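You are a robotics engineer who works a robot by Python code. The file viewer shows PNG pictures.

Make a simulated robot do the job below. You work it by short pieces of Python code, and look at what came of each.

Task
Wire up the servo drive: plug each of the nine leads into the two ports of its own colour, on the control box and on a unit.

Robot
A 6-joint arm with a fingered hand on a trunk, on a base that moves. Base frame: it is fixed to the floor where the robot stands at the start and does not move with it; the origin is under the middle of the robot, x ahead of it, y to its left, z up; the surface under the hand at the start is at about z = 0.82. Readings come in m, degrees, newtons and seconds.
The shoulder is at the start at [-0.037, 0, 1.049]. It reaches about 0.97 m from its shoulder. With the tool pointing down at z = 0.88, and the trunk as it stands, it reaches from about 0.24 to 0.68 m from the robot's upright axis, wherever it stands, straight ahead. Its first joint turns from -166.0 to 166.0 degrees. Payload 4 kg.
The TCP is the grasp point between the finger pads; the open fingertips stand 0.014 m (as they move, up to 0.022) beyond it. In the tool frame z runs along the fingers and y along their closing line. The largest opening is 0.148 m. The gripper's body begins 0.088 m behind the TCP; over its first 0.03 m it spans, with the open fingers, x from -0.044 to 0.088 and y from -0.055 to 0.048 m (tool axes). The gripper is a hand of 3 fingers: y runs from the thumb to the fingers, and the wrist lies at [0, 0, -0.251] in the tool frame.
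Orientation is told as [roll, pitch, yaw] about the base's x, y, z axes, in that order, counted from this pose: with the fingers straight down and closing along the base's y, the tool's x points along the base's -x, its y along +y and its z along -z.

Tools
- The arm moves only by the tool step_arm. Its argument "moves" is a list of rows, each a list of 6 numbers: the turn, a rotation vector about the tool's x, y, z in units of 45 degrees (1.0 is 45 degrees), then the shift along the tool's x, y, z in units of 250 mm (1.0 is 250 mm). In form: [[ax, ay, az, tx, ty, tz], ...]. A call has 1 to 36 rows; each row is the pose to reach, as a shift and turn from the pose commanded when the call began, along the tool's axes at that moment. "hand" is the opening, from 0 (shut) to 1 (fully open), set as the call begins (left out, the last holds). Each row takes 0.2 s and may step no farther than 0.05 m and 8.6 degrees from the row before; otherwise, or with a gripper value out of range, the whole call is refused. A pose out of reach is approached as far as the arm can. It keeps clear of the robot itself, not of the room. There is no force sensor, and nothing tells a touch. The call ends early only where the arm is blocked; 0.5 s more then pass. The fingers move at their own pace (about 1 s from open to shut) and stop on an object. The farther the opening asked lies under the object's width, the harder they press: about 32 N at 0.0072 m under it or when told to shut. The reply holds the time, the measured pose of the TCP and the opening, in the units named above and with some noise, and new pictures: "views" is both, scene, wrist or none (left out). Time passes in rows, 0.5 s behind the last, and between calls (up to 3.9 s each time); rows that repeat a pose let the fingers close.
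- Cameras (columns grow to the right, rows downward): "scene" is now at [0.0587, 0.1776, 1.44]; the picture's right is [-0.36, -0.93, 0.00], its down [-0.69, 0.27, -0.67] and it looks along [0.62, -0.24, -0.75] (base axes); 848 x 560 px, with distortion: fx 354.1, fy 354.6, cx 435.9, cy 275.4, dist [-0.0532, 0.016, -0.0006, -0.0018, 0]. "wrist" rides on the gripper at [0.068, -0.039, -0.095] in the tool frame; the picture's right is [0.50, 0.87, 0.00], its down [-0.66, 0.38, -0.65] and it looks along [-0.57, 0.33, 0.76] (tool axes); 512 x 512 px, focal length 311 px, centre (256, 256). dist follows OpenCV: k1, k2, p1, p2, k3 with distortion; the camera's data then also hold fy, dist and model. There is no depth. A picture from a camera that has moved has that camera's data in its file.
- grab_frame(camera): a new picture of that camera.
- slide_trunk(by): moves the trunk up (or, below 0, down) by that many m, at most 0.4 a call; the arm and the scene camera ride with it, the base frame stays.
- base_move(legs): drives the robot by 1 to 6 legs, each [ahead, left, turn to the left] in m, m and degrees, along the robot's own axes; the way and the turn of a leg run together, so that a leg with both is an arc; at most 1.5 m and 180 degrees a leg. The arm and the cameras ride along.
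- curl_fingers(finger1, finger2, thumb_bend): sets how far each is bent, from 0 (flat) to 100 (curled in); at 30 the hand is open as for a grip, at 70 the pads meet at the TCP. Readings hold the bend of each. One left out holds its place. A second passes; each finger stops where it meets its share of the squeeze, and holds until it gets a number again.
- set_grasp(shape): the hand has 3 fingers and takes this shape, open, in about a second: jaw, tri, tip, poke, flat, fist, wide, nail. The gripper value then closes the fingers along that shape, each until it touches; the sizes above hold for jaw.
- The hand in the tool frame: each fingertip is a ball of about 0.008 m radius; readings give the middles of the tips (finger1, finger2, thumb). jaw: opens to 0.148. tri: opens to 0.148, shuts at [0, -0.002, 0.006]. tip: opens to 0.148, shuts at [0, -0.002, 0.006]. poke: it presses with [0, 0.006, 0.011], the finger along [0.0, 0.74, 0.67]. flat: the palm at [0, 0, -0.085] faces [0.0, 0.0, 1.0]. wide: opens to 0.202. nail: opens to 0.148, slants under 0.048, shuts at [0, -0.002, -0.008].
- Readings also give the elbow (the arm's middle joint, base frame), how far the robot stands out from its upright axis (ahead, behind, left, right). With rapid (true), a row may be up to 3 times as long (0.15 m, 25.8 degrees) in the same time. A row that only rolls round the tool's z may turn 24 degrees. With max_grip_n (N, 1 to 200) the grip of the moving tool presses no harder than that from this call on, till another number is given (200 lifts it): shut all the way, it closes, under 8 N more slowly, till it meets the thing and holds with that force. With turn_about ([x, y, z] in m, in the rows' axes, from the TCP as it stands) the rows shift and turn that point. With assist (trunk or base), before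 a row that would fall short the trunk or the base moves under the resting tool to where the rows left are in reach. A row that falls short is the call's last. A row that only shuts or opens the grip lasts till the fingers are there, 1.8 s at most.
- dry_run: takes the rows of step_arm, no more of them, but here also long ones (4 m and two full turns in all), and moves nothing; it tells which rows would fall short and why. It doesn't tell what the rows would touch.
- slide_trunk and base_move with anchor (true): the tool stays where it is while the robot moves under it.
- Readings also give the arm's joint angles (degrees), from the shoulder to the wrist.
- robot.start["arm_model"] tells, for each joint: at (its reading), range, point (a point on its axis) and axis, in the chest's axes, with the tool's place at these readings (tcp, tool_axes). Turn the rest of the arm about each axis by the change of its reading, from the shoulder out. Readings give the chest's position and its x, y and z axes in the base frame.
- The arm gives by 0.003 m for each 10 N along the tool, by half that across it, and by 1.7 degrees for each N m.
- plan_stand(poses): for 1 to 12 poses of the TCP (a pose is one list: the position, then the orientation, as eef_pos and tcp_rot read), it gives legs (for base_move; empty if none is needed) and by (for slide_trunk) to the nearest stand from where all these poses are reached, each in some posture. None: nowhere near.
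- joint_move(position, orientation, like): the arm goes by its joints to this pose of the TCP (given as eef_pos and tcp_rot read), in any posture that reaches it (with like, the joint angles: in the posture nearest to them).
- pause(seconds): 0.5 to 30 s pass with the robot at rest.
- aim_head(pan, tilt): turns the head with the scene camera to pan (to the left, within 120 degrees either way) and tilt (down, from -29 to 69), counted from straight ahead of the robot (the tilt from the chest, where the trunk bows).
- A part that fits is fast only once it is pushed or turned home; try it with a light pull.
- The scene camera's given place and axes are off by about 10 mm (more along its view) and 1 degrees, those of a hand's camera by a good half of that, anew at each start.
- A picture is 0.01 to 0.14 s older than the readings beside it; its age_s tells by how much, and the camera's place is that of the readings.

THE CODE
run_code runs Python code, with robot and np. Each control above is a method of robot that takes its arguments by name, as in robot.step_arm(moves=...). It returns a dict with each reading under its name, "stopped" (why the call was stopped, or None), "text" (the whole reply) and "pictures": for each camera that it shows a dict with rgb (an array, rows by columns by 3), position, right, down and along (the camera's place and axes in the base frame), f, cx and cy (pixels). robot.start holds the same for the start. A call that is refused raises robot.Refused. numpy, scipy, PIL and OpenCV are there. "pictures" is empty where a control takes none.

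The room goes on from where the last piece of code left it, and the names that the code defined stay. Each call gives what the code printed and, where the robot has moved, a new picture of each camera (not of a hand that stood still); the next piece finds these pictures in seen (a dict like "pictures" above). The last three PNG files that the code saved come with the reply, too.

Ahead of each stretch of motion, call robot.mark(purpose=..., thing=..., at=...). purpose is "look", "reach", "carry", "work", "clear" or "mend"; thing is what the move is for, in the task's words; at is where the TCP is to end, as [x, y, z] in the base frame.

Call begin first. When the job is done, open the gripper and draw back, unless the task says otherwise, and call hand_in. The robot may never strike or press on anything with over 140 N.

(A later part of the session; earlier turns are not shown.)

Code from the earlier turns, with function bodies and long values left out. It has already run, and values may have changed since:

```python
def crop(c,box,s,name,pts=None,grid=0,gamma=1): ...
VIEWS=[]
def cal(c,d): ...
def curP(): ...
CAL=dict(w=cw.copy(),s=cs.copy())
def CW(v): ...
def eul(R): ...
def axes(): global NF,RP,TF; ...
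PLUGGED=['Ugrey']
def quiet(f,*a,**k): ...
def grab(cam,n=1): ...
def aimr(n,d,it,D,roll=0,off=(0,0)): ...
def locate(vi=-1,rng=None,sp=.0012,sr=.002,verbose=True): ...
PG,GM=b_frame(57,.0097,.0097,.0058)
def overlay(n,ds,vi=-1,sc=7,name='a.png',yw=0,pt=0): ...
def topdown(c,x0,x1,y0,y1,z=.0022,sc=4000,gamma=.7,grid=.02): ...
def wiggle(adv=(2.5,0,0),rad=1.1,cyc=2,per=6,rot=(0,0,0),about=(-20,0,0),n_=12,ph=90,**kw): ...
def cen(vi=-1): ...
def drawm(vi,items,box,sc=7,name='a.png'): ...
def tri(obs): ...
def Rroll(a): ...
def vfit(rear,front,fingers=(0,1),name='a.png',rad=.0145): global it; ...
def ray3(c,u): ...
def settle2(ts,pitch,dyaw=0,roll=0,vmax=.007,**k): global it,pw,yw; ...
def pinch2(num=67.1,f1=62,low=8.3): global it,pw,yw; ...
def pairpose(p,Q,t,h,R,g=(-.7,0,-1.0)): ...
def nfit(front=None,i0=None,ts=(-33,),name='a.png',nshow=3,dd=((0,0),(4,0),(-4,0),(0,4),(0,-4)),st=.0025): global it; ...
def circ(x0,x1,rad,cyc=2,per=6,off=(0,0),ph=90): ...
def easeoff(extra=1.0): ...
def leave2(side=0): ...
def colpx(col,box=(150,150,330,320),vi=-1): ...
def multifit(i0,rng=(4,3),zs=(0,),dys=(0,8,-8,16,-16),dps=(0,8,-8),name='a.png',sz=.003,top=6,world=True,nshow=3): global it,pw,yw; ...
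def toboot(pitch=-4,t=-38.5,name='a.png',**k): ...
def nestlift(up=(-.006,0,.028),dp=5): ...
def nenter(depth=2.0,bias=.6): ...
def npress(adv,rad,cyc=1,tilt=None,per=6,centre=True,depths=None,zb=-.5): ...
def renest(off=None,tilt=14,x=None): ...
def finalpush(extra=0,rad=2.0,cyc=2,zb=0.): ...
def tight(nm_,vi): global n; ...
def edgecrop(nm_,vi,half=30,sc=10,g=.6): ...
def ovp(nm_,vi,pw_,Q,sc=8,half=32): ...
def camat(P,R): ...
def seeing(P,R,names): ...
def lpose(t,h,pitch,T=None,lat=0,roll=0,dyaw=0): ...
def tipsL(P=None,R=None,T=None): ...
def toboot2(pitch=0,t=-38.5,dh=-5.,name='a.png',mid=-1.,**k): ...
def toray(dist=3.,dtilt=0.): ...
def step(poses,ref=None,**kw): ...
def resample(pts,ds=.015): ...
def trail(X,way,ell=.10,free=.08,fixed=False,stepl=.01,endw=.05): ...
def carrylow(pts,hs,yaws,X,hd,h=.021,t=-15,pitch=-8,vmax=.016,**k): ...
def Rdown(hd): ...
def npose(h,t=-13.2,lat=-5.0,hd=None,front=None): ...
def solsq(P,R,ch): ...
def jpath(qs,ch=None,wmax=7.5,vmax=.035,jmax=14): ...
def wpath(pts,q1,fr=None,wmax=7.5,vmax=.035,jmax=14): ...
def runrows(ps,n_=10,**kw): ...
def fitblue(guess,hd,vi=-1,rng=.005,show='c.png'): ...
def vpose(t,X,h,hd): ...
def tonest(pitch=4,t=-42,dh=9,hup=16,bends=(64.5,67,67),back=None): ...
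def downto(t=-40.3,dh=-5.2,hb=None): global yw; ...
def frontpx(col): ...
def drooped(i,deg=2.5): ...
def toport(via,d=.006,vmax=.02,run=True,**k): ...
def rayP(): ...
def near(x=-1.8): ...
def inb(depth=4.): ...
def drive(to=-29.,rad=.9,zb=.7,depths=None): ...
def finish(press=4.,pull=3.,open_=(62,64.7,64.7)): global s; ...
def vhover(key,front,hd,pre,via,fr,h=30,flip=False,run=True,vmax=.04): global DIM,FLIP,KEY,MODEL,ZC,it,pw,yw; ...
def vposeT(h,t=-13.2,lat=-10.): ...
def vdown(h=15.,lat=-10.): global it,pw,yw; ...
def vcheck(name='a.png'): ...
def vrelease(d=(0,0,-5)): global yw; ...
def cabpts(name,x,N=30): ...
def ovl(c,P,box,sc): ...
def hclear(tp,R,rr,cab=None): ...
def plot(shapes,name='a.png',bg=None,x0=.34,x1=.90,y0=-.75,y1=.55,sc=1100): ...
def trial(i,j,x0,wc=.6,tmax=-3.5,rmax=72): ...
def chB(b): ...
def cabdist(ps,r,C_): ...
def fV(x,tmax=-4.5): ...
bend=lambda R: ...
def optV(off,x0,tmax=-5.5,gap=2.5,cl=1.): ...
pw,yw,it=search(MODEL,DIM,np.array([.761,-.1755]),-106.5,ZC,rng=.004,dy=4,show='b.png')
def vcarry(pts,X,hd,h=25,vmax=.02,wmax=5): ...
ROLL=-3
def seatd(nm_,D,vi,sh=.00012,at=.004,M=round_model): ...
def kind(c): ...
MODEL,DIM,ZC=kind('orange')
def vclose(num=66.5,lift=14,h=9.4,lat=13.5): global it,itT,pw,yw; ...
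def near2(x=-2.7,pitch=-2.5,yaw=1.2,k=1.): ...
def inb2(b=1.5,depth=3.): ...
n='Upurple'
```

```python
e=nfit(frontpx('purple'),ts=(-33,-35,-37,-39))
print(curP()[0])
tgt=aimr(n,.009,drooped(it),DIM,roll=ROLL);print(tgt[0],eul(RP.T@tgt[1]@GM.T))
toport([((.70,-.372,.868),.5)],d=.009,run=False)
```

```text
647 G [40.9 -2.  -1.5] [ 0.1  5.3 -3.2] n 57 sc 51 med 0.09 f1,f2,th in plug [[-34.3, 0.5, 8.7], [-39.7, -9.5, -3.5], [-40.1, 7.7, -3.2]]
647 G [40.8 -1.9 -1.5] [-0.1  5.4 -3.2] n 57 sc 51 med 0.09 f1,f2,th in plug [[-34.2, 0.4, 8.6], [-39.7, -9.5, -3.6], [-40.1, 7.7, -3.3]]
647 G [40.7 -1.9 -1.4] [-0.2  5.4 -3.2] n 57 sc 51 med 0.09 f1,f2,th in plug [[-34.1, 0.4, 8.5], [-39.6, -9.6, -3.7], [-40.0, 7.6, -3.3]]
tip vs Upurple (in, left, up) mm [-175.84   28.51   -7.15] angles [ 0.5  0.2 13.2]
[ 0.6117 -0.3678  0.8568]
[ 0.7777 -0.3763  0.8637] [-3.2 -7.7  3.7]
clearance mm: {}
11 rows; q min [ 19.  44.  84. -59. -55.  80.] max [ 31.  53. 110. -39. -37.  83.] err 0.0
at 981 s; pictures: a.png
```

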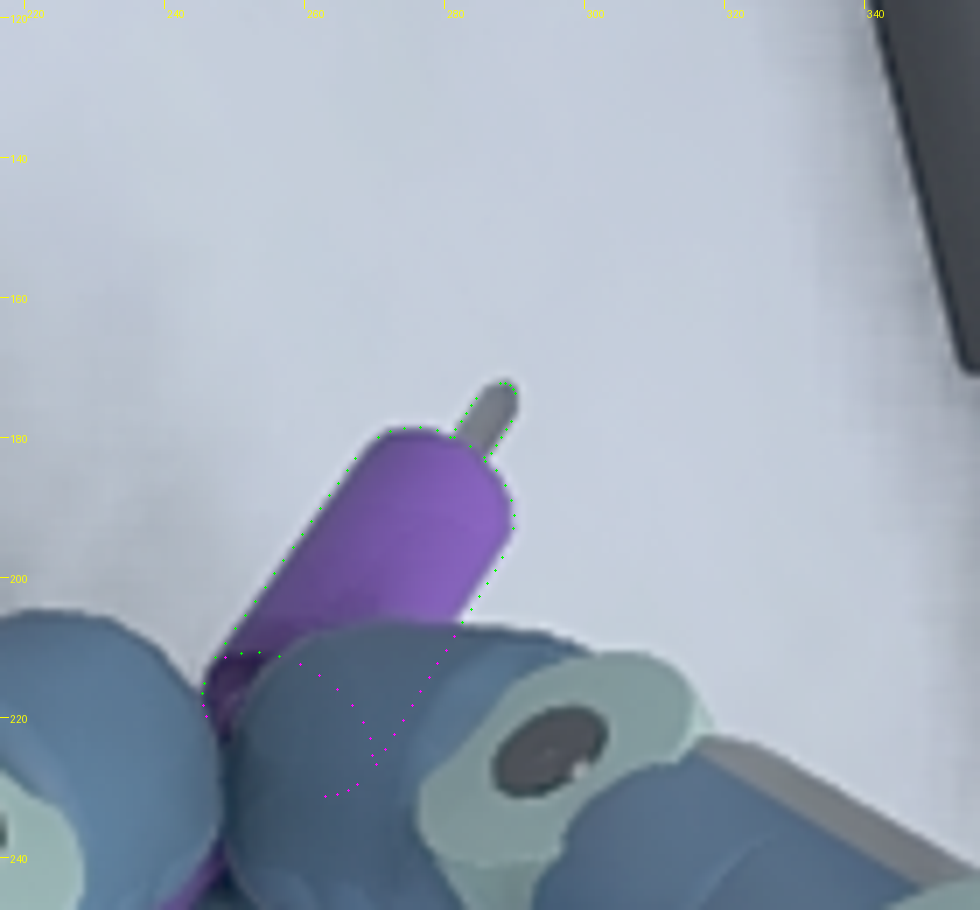

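```python
e=toport([((.70,-.374,.868),.5)],d=.009)
```

```text
clearance mm: {}
11 rows; q min [ 19.  44.  84. -59. -55.  80.] max [ 31.  53. 110. -39. -37.  83.] err 0.0
locate 648 {'Ublue': 2, 'Upurple': 28} [1.69 0.7  0.16] [ 0.05  0.01 -0.  ] 0.05
miss mm [ 1.5 -0.1 -0.6] deg [-0.1  0.   0. ] lag [ 1.5 -0.1 -0.6] bend [70.0, 68.0, 70.0] tips [[7.6, 0.4, 10.3], [0.5, -9.2, -1.3], [1.1, 8.0, -1.0]]
648 G [40.1 -3.  -1. ] [ 0.   4.5 -5.6] n 55 sc 47 med 0.13 f1,f2,th in plug [[-33.5, 0.2, 8.7], [-38.7, -10.1, -3.4], [-39.8, 7.1, -3.2]]
648 G [40.1 -3.  -1. ] [-0.1  4.5 -5.6] n 55 sc 47 med 0.13 f1,f2,th in plug [[-33.5, 0.2, 8.7], [-38.7, -10.0, -3.4], [-39.8, 7.1, -3.2]]
tip vs Upurple (in, left, up) mm [-8.33 -1.51  2.33] angles [-2.5 -3.4 -2.2]
at 984 s; pictures: scene, wrist, a.png
```

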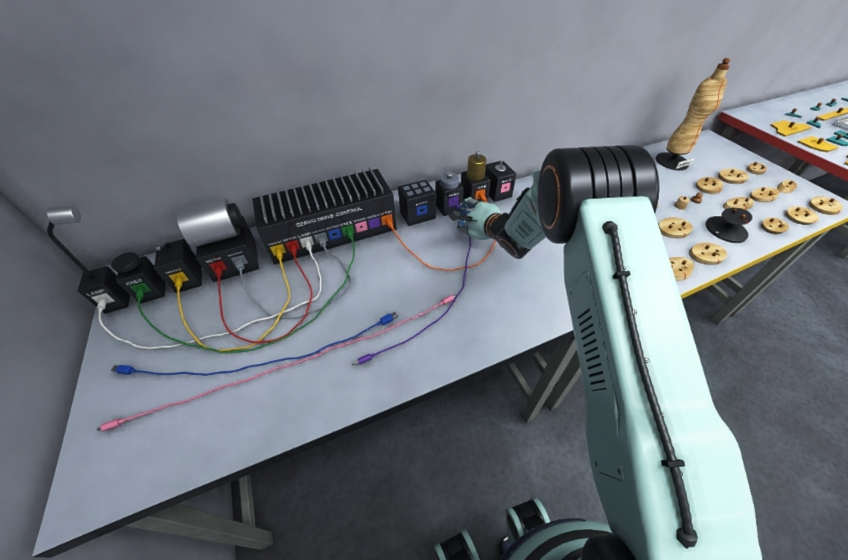

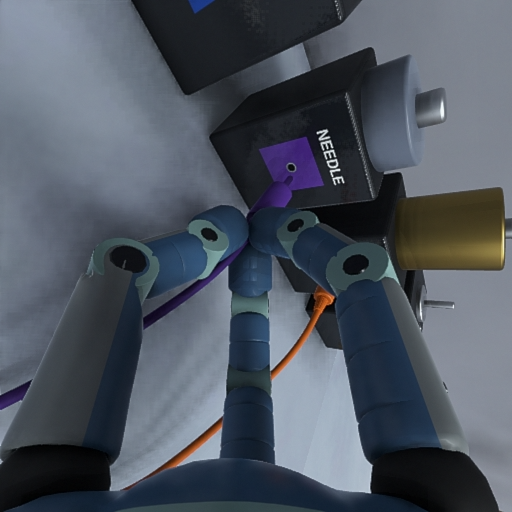

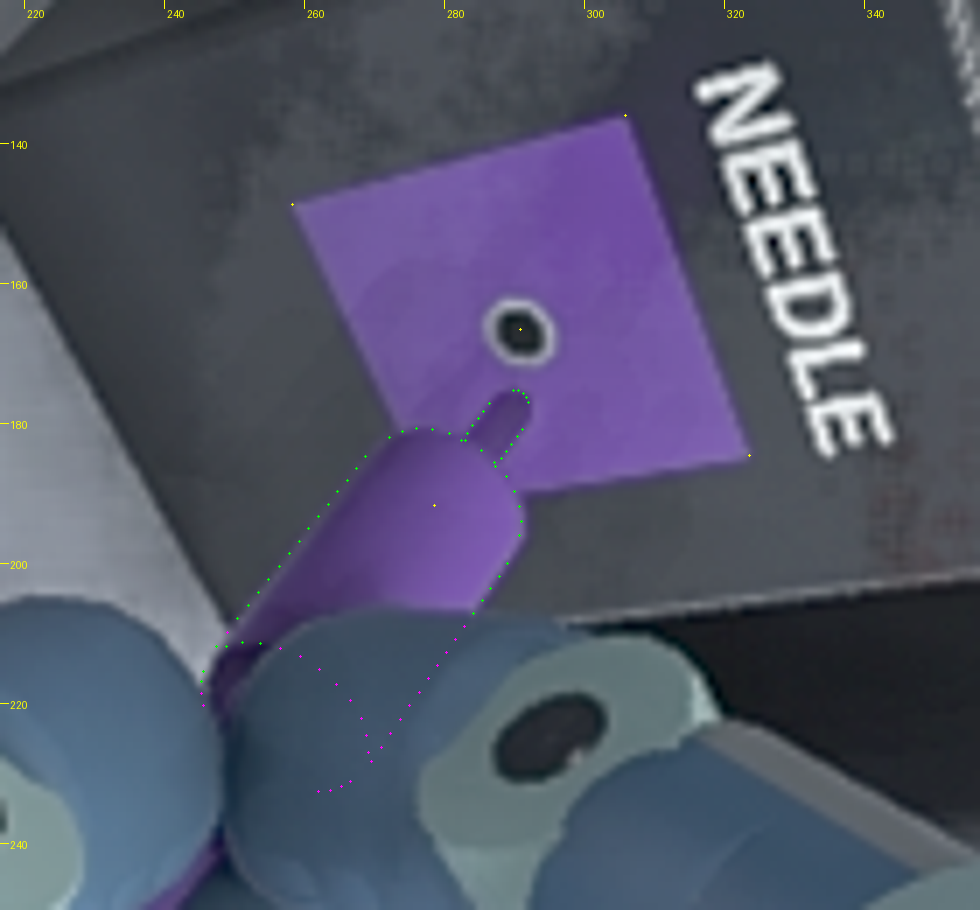

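```python
e=near2()
crop(CW(VIEWS[-1]),(235,135,325,225),11,None,gamma=.6,grid=10).save('b.png')
```

```text
miss [-0.3 -0.3 -0.9] [-0.1  0.1 -0.1] [20.3, 54.5, 0.0, 80.7, -48.7, -35.9, 88.7] fingers [70.0, 68.0, 70.0] 0.0004 [[7.1000000000000005, 3.6, 6.6], [-9.5, 5.1000000000000005, 6.8999999999999995], [-0.4, -9.5, 7.3]]
649 G [39.9 -3.3 -0.9] [-0.   4.5 -6.3] n 49 sc 44 med 0.07 f1,f2,th in plug [[-33.3, 0.2, 8.6], [-38.3, -10.2, -3.5], [-39.6, 7.0, -3.3]]
tip vs Upurple (in, left, up) mm [-3.21  0.51  0.67] angles [-2.6 -2.4  0.5]
off the ray [ 0.   -1.05 -1.29] ring [-53.6  -0.9  -0.7] [70.0, 68.0, 70.0]
at 984 s; pictures: scene, wrist, a.png, b.png
```

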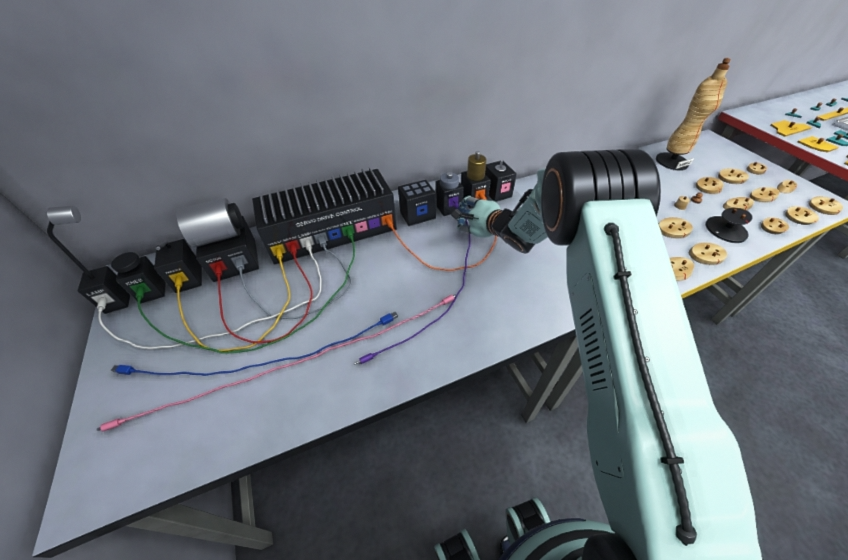

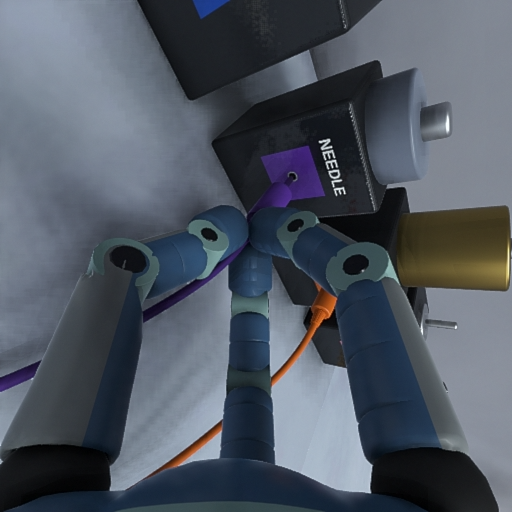

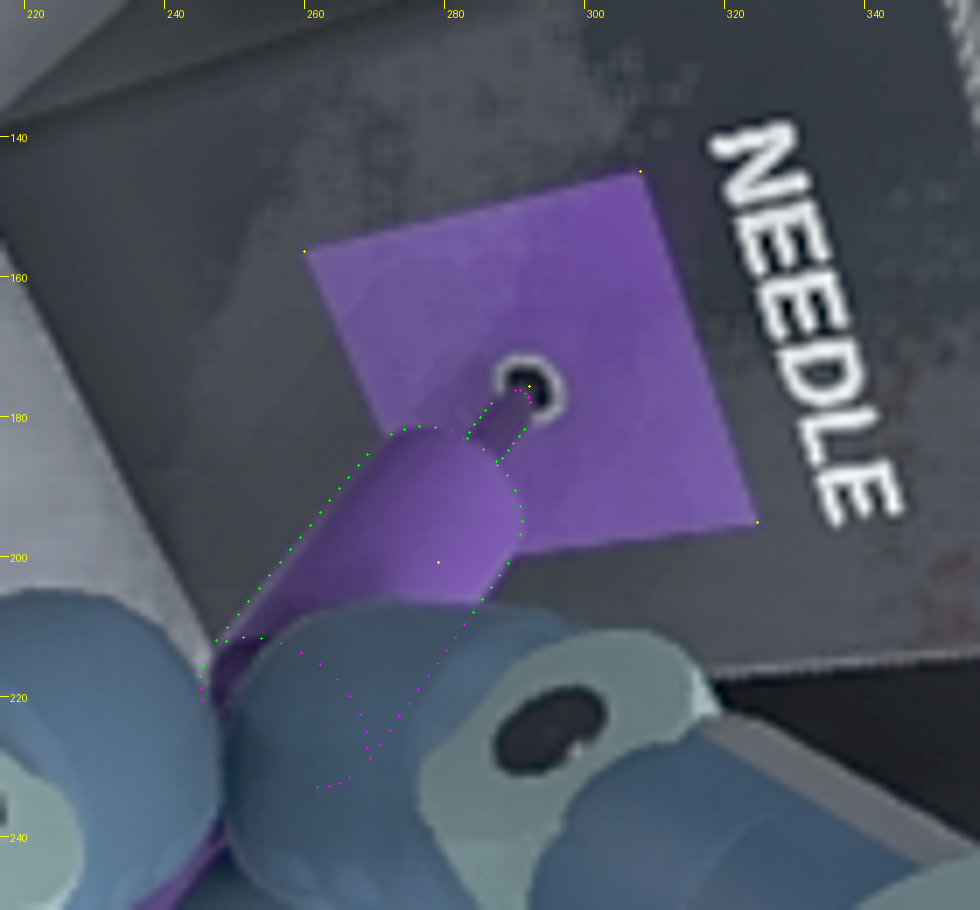

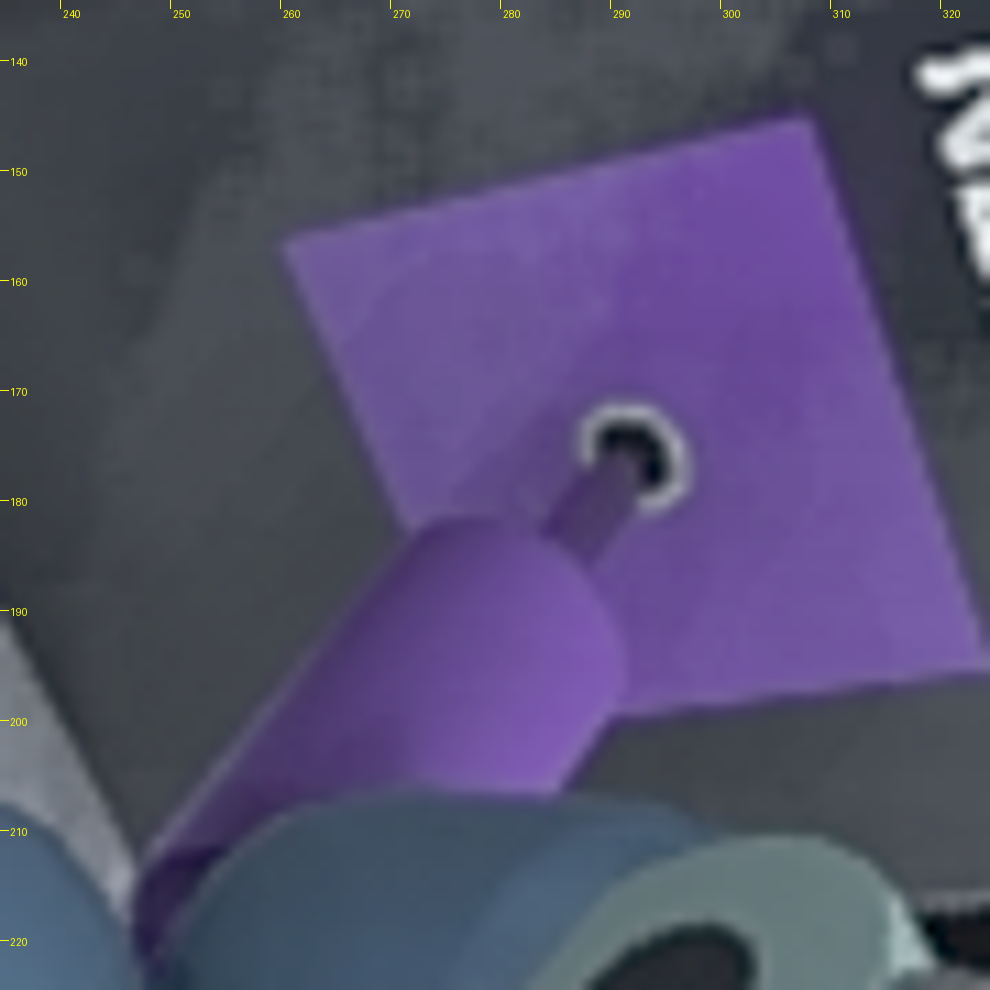

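```python
print(DIM,rayP());inb2(b=.7,depth=3.)
```

```text
{'L': 0.0262, 'R': 0.0065, 'c': 0.00075, 'r': 0.0016, 'l': 0.0134, 't': 0.002, 'b': 0.0042, 'e': 0.0027, 'k': 0.55, 'round': 1, 'ci': 0.0004} [ 1.     -0.4847 -0.6129]
locate 650 {'Ublue': 9, 'Upurple': 30} [ 0.67 -0.7   0.61] [0.01 0.02 0.02] 0.08
moved [4.3  1.33 1.03] asked [5.51 0.37 0.48] lag [-1.2  1.   0.6] tips [[7.6, 0.4, 10.3], [-0.0, -8.6, 0.2], [0.3, 9.2, -0.3]]
ring [-50.   1.   1.] [70.0, 69.0, 70.0]
at 986 s; pictures: scene, wrist, a.png
```

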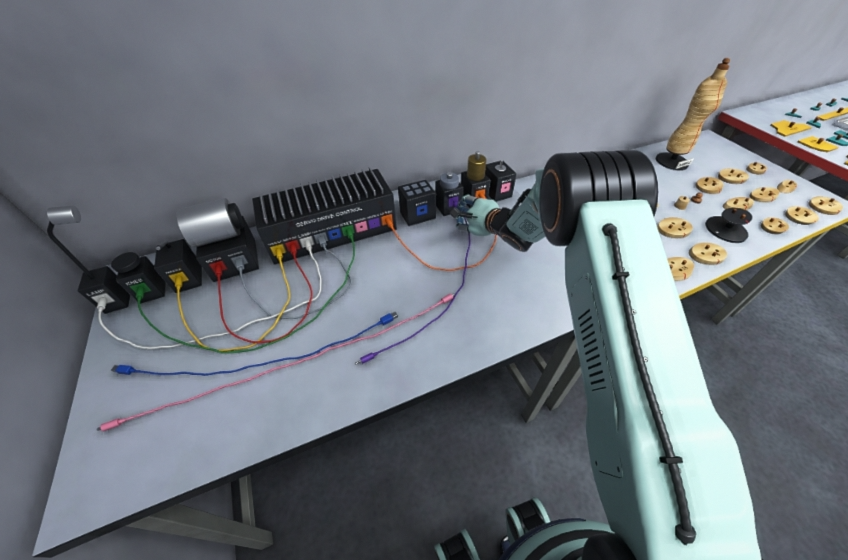

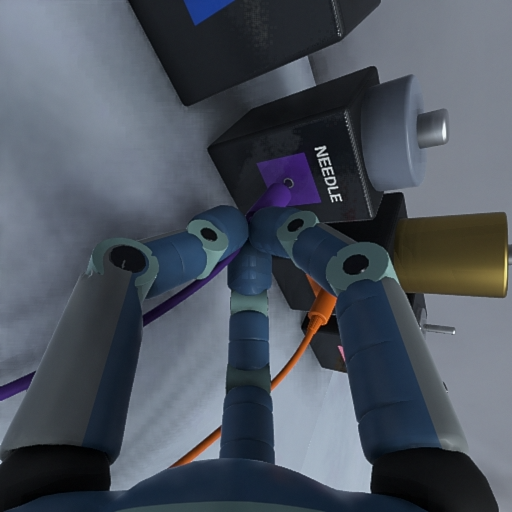

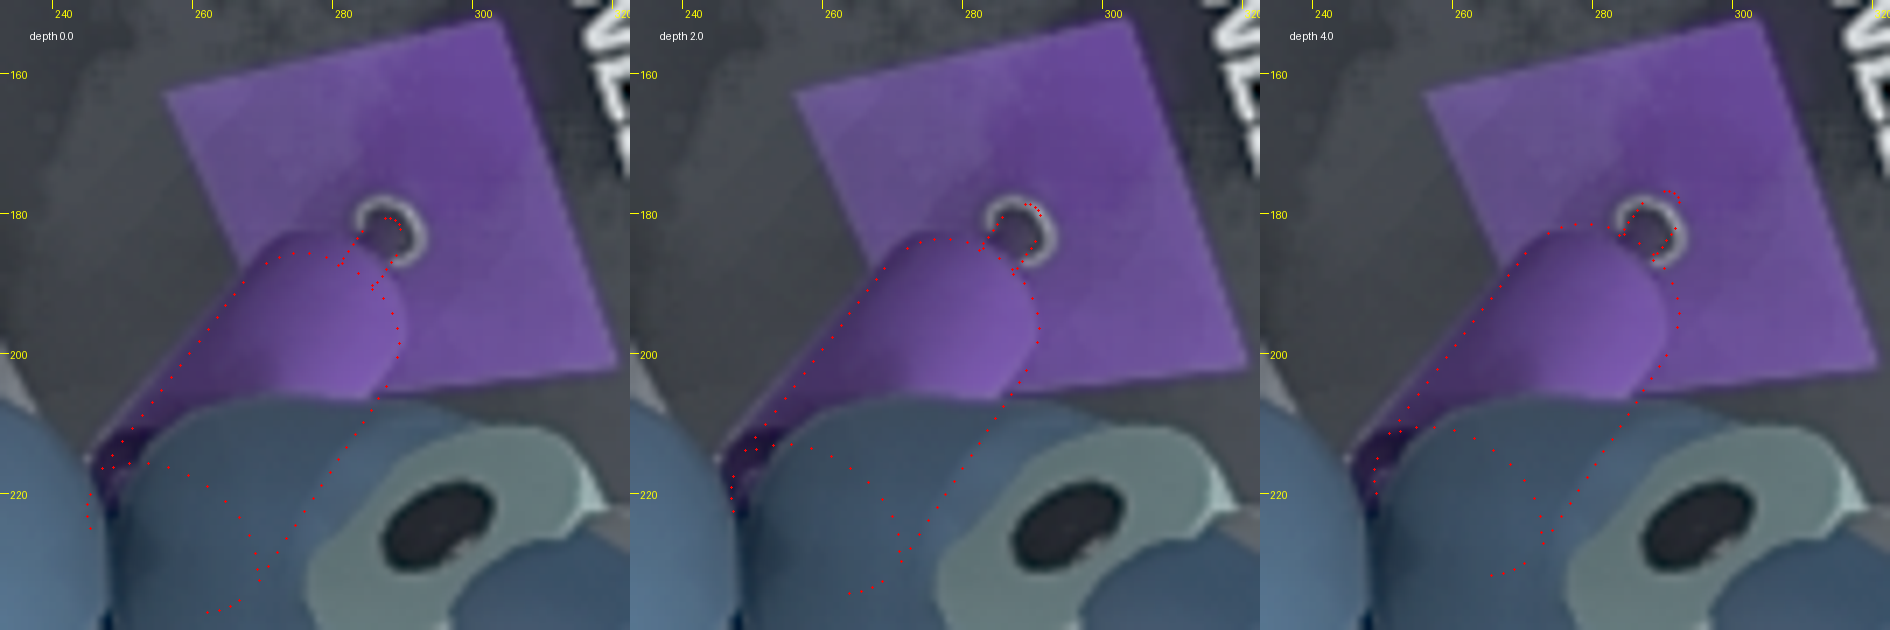

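```python
c=cen();wiggle(adv=(5,-c[1],-c[2]*.5),rad=.6,cyc=1,about=tuple(c));print(cen());overlay(n,[4,6,8],sc=7)
```

```text
clearance mm: {}
locate 651 {'Ublue': 8, 'Upurple': 29} [ 1.49 -0.03 -0.97] [ 0.02 -0.01  0.01] 0.09
bend [71.0, 70.0, 69.0] lag [-1.6  1.2  0.2] tips [[-43.8, 1.8, 7.5], [-46.9, -6.7, -2.9], [-49.0, 6.9, -2.7]] hand [-3.2 -6.4  6.9]
[-46.6   0.7   0.6]
at 988 s; pictures: scene, wrist, a.png
```

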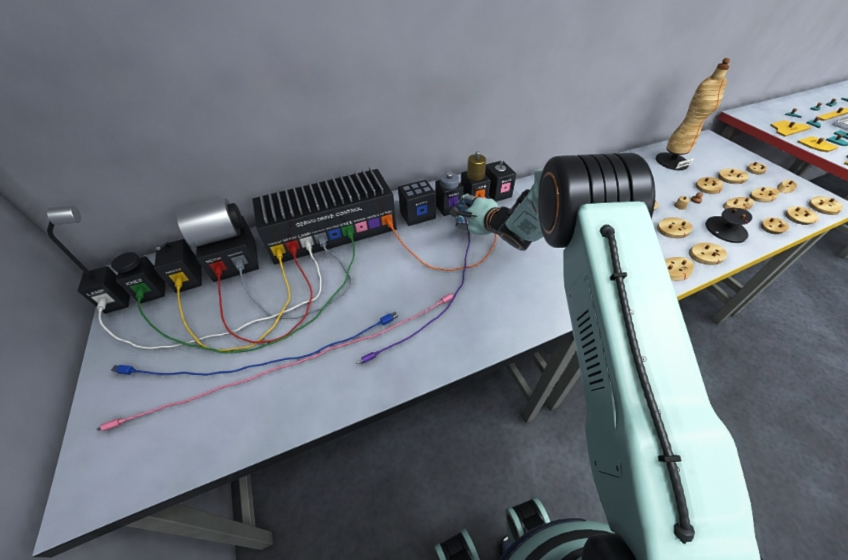

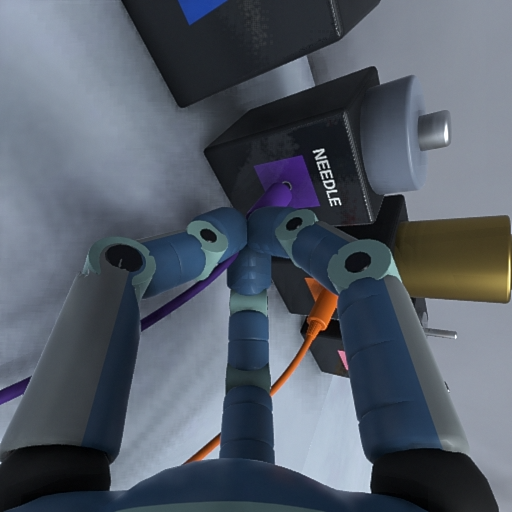

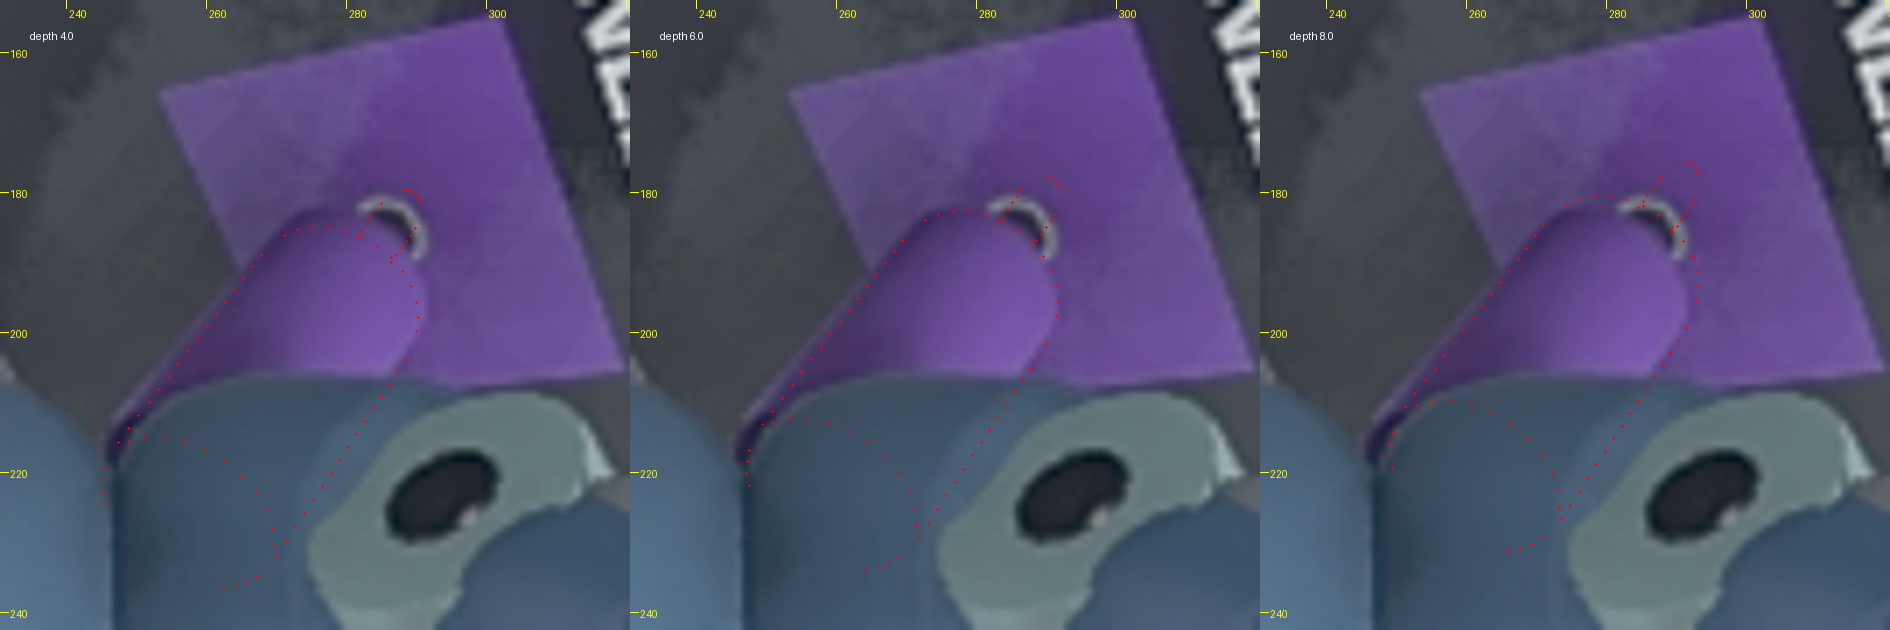

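```python
npress(7,.7,cyc=2,tilt=11,zb=.7,depths=[8,10,12])
```

```text
centre [-46.6   0.7   0.6] turn [  1.2 -15.5  -5.1]
clearance mm: {}
locate 652 {'Uorange': 8, 'Ublue': 13, 'Upurple': 30} [ 1.42 -0.56 -0.04] [ 0.03  0.04 -0.03] 0.09
bend [70.0, 69.0, 70.0] lag [-5.2  1.   0.4] tips [[-39.8, -0.8, 8.9], [-42.6, -9.8, -2.5], [-43.2, 5.1, -2.5]] hand [ -3.  -22.    1.9]
[-41.9  -1.8   1.3]
at 991 s; pictures: scene, wrist, a.png
```

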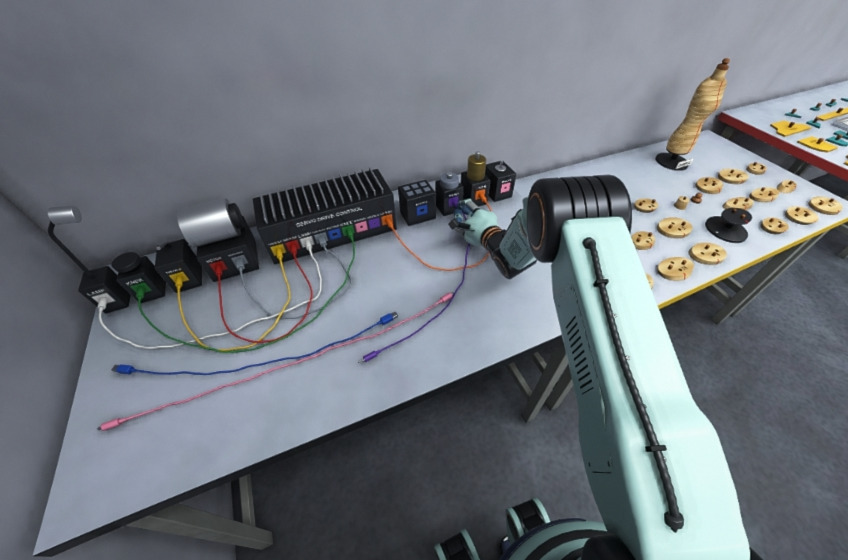

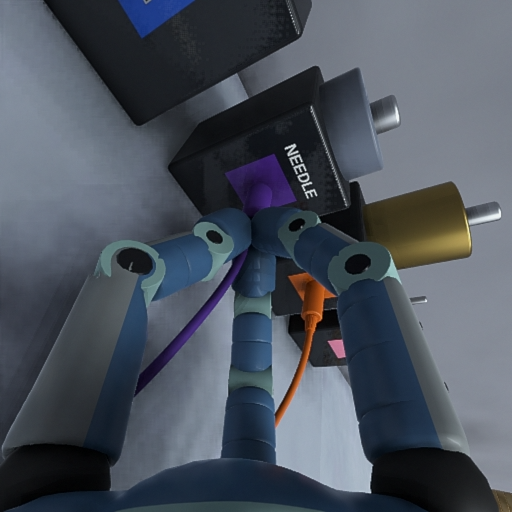

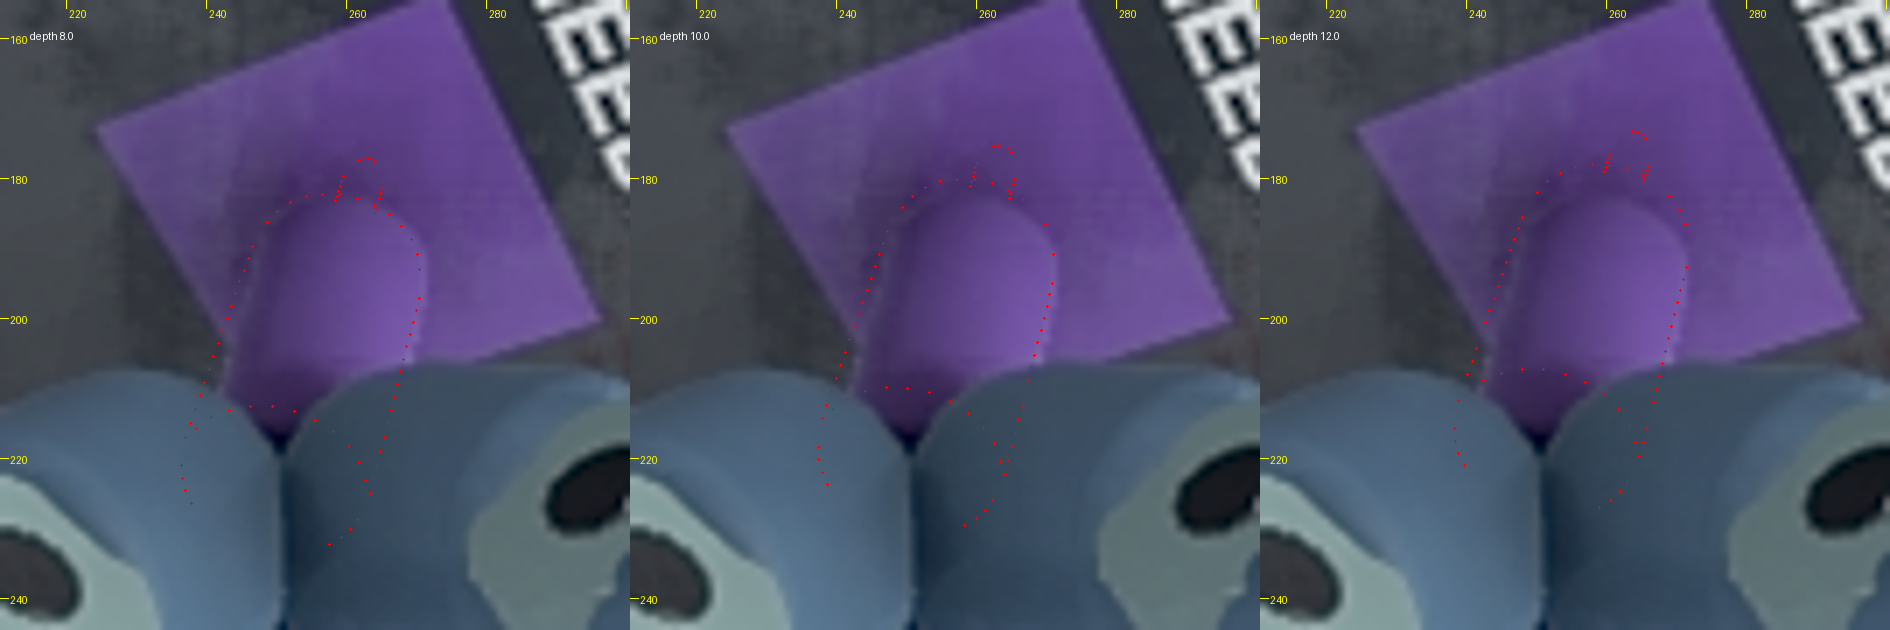

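```python
c=cen();wiggle(adv=(9,-c[1]*.6,-1.1),rad=.9,cyc=2,about=tuple(c));print(cen());overlay(n,[10,12,13.4],sc=7)
```

```text
clearance mm: {}
locate 653 {'Uorange': 12, 'Ublue': 16, 'Upurple': 27} [1.95 0.8  0.99] [0.09 0.02 0.01] 0.08
bend [70.0, 68.0, 70.0] lag [-4.6  0.5  1.5] tips [[-30.1, -1.1, 9.9], [-32.2, -9.5, -2.4], [-33.9, 6.6, -3.2]] hand [ -3.  -22.3   1.9]
[-32.1  -1.3   1.4]
at 993 s; pictures: scene, wrist, a.png
```

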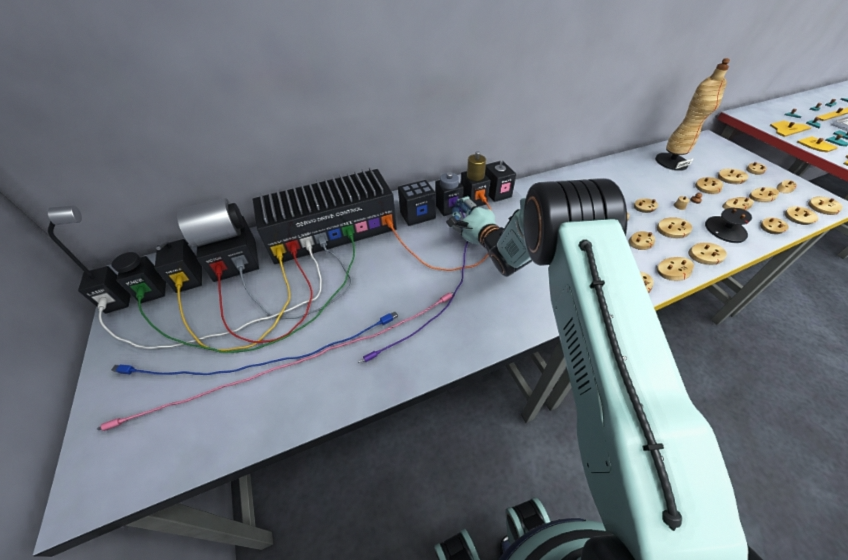

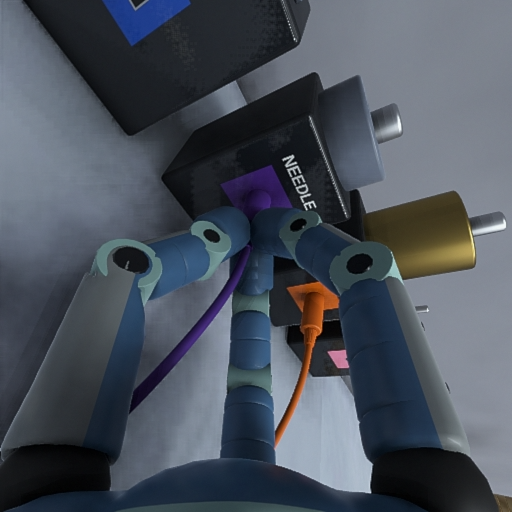

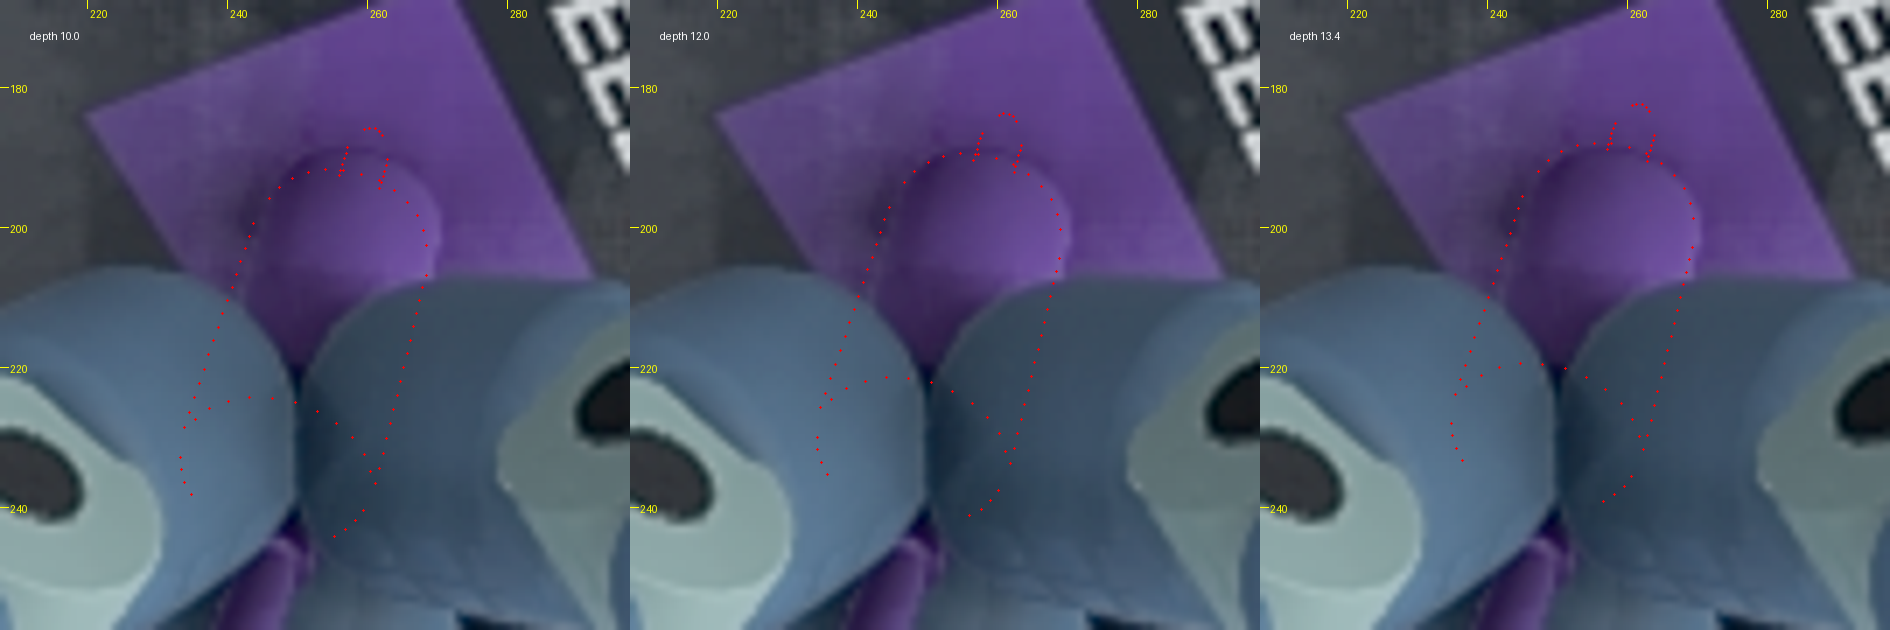

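```python
finish(press=3.5);b=seatd(n,DIM,len(VIEWS)-1)
```

```text
clearance mm: {}
locate 654 {'Uorange': 12, 'Ublue': 17, 'Upurple': 26} [ 1.16 -0.52  1.11] [ 0.08  0.09 -0.09] 0.09
bend [70.0, 68.0, 70.0] lag [-6.7  1.1  2.4] tips [[-30.8, 0.2, 10.8], [-30.1, -9.7, -1.0], [-31.0, 7.5, -2.7]] hand [ -3.  -22.4   1.8]
ring [-30.6  -0.7   2.4]
locate 655 {'Uorange': 13, 'Ublue': 16, 'Upurple': 26} [ 0.55 -0.5   1.01] [ 0.05  0.03 -0.  ] 0.06
moved [-2.44 -0.22 -0.59] asked [-9.7  0.   0. ] lag [0.5 0.9 1.8] tips [[8.8, 0.3, 11.4], [4.0, -8.1, 0.3], [2.0, 7.8, -0.9]]
ring [-31.3   0.7   1.7]
locate 656 {'Uorange': 29, 'Ublue': 15, 'Upurple': 23} [ 0.67 -0.51  0.98] [0.07 0.   0.  ] 0.09
bend [62.0, 64.0, 64.0] tips [[15.1, 0.5, 22.7], [-2.2, -17.2, -4.5], [-3.1, 16.9, -5.0]] lag [0.8 0.7 1.4]
Upurple 656 depth 14.07 [-0.  -0.2  0.4] rear [-25.5  -0.2  -0. ] sc 45 0.23
Upurple 656 front face vs plate [(45, 0.73, [-0.2, 0.5]), (45, 0.73, [-0.2, 0.5]), (45, 0.74, [-0.2, 0.5])]
at 997 s; pictures: scene, wrist, a.png
```

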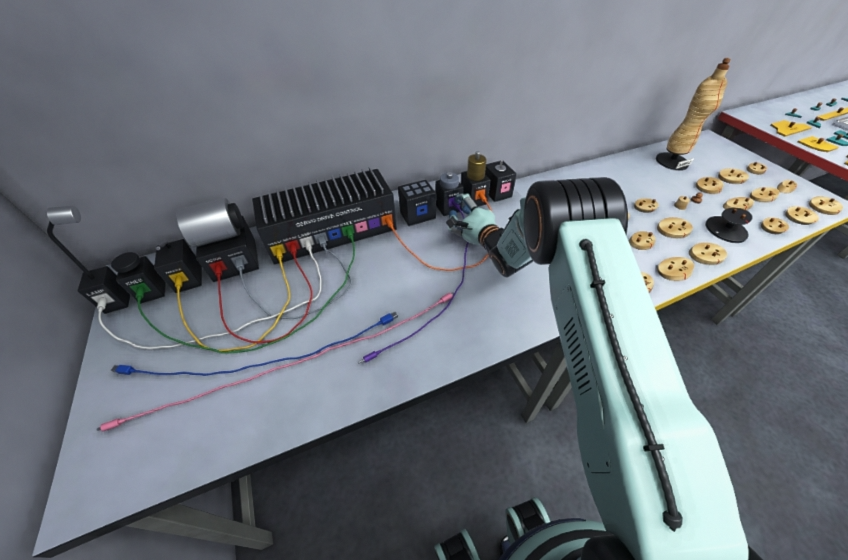

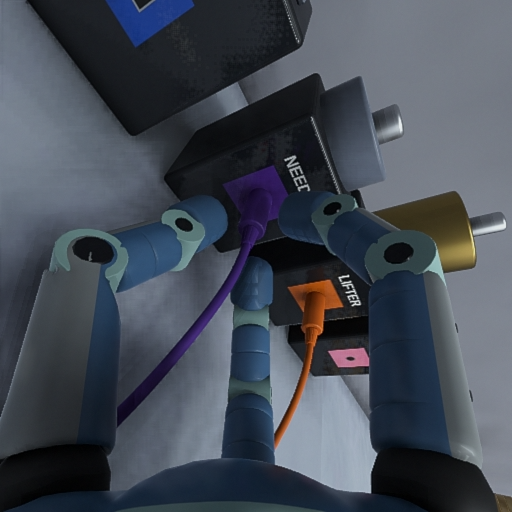

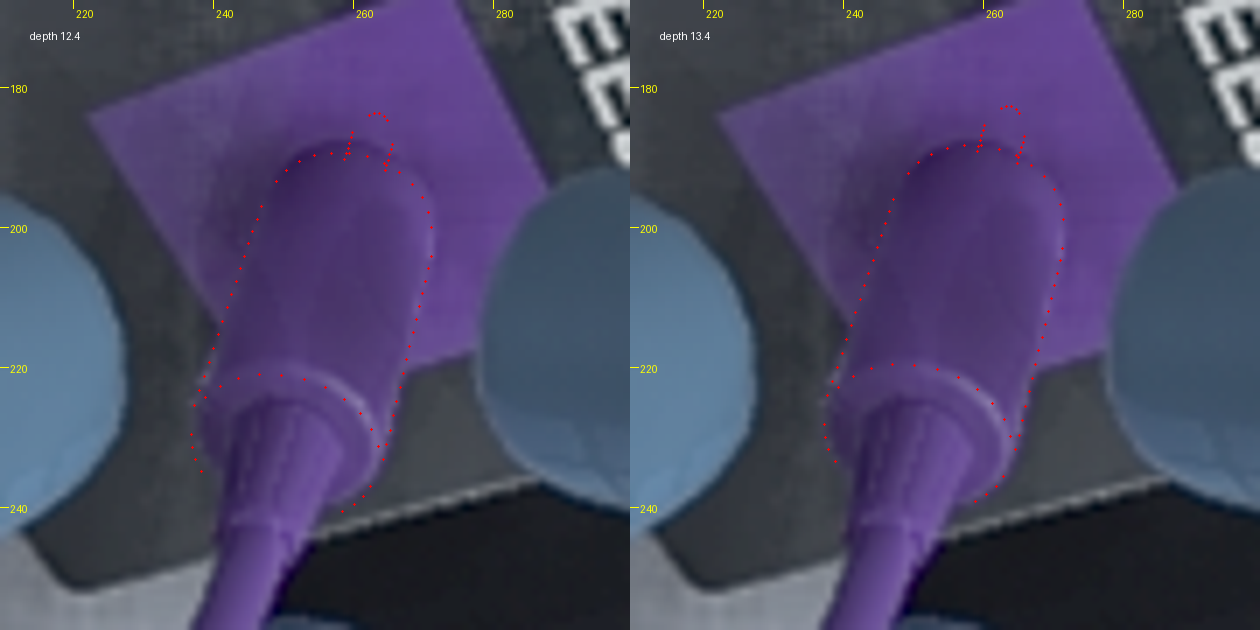

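```python
PLUGGED.append('Upurple')
print(kind('orange')[1])
M_,D_,_=kind('orange');s_=tight('Uorange',656);b=seatd('Uorange',D_,656)
old=DIM;DIM=D_;overlay('Uorange',[D_['l']*1000-1,D_['l']*1000],sc=9,name='b.png');DIM=old
ACTIVE=['Upurple'];quiet(locate,656)
cs=cal(grab('scene',14),CAL['s']);topdown(cs,.42,.88,-.46,.04,z=.003,sc=2100).save('a.png')
```

```text
{'L': 0.0265, 'R': 0.00627, 'c': 0.00075, 'r': 0.00272, 'l': 0.0087, 't': 0.0015, 'b': 0.0042, 'e': 0.0027, 'k': 0.7, 'round': 1}
Uorange 656 depth 8.84 [ 0.  -1.4 -0.9] rear [-26.3   0.4  -0.6] sc 49 0.14
Uorange 656 front face vs plate [(49, 0.03, [-1.1, -1.1]), (49, 0.04, [-1.1, -1.0]), (49, 0.04, [-1.1, -1.1])]
at 997 s; pictures: b.png, a.png
```

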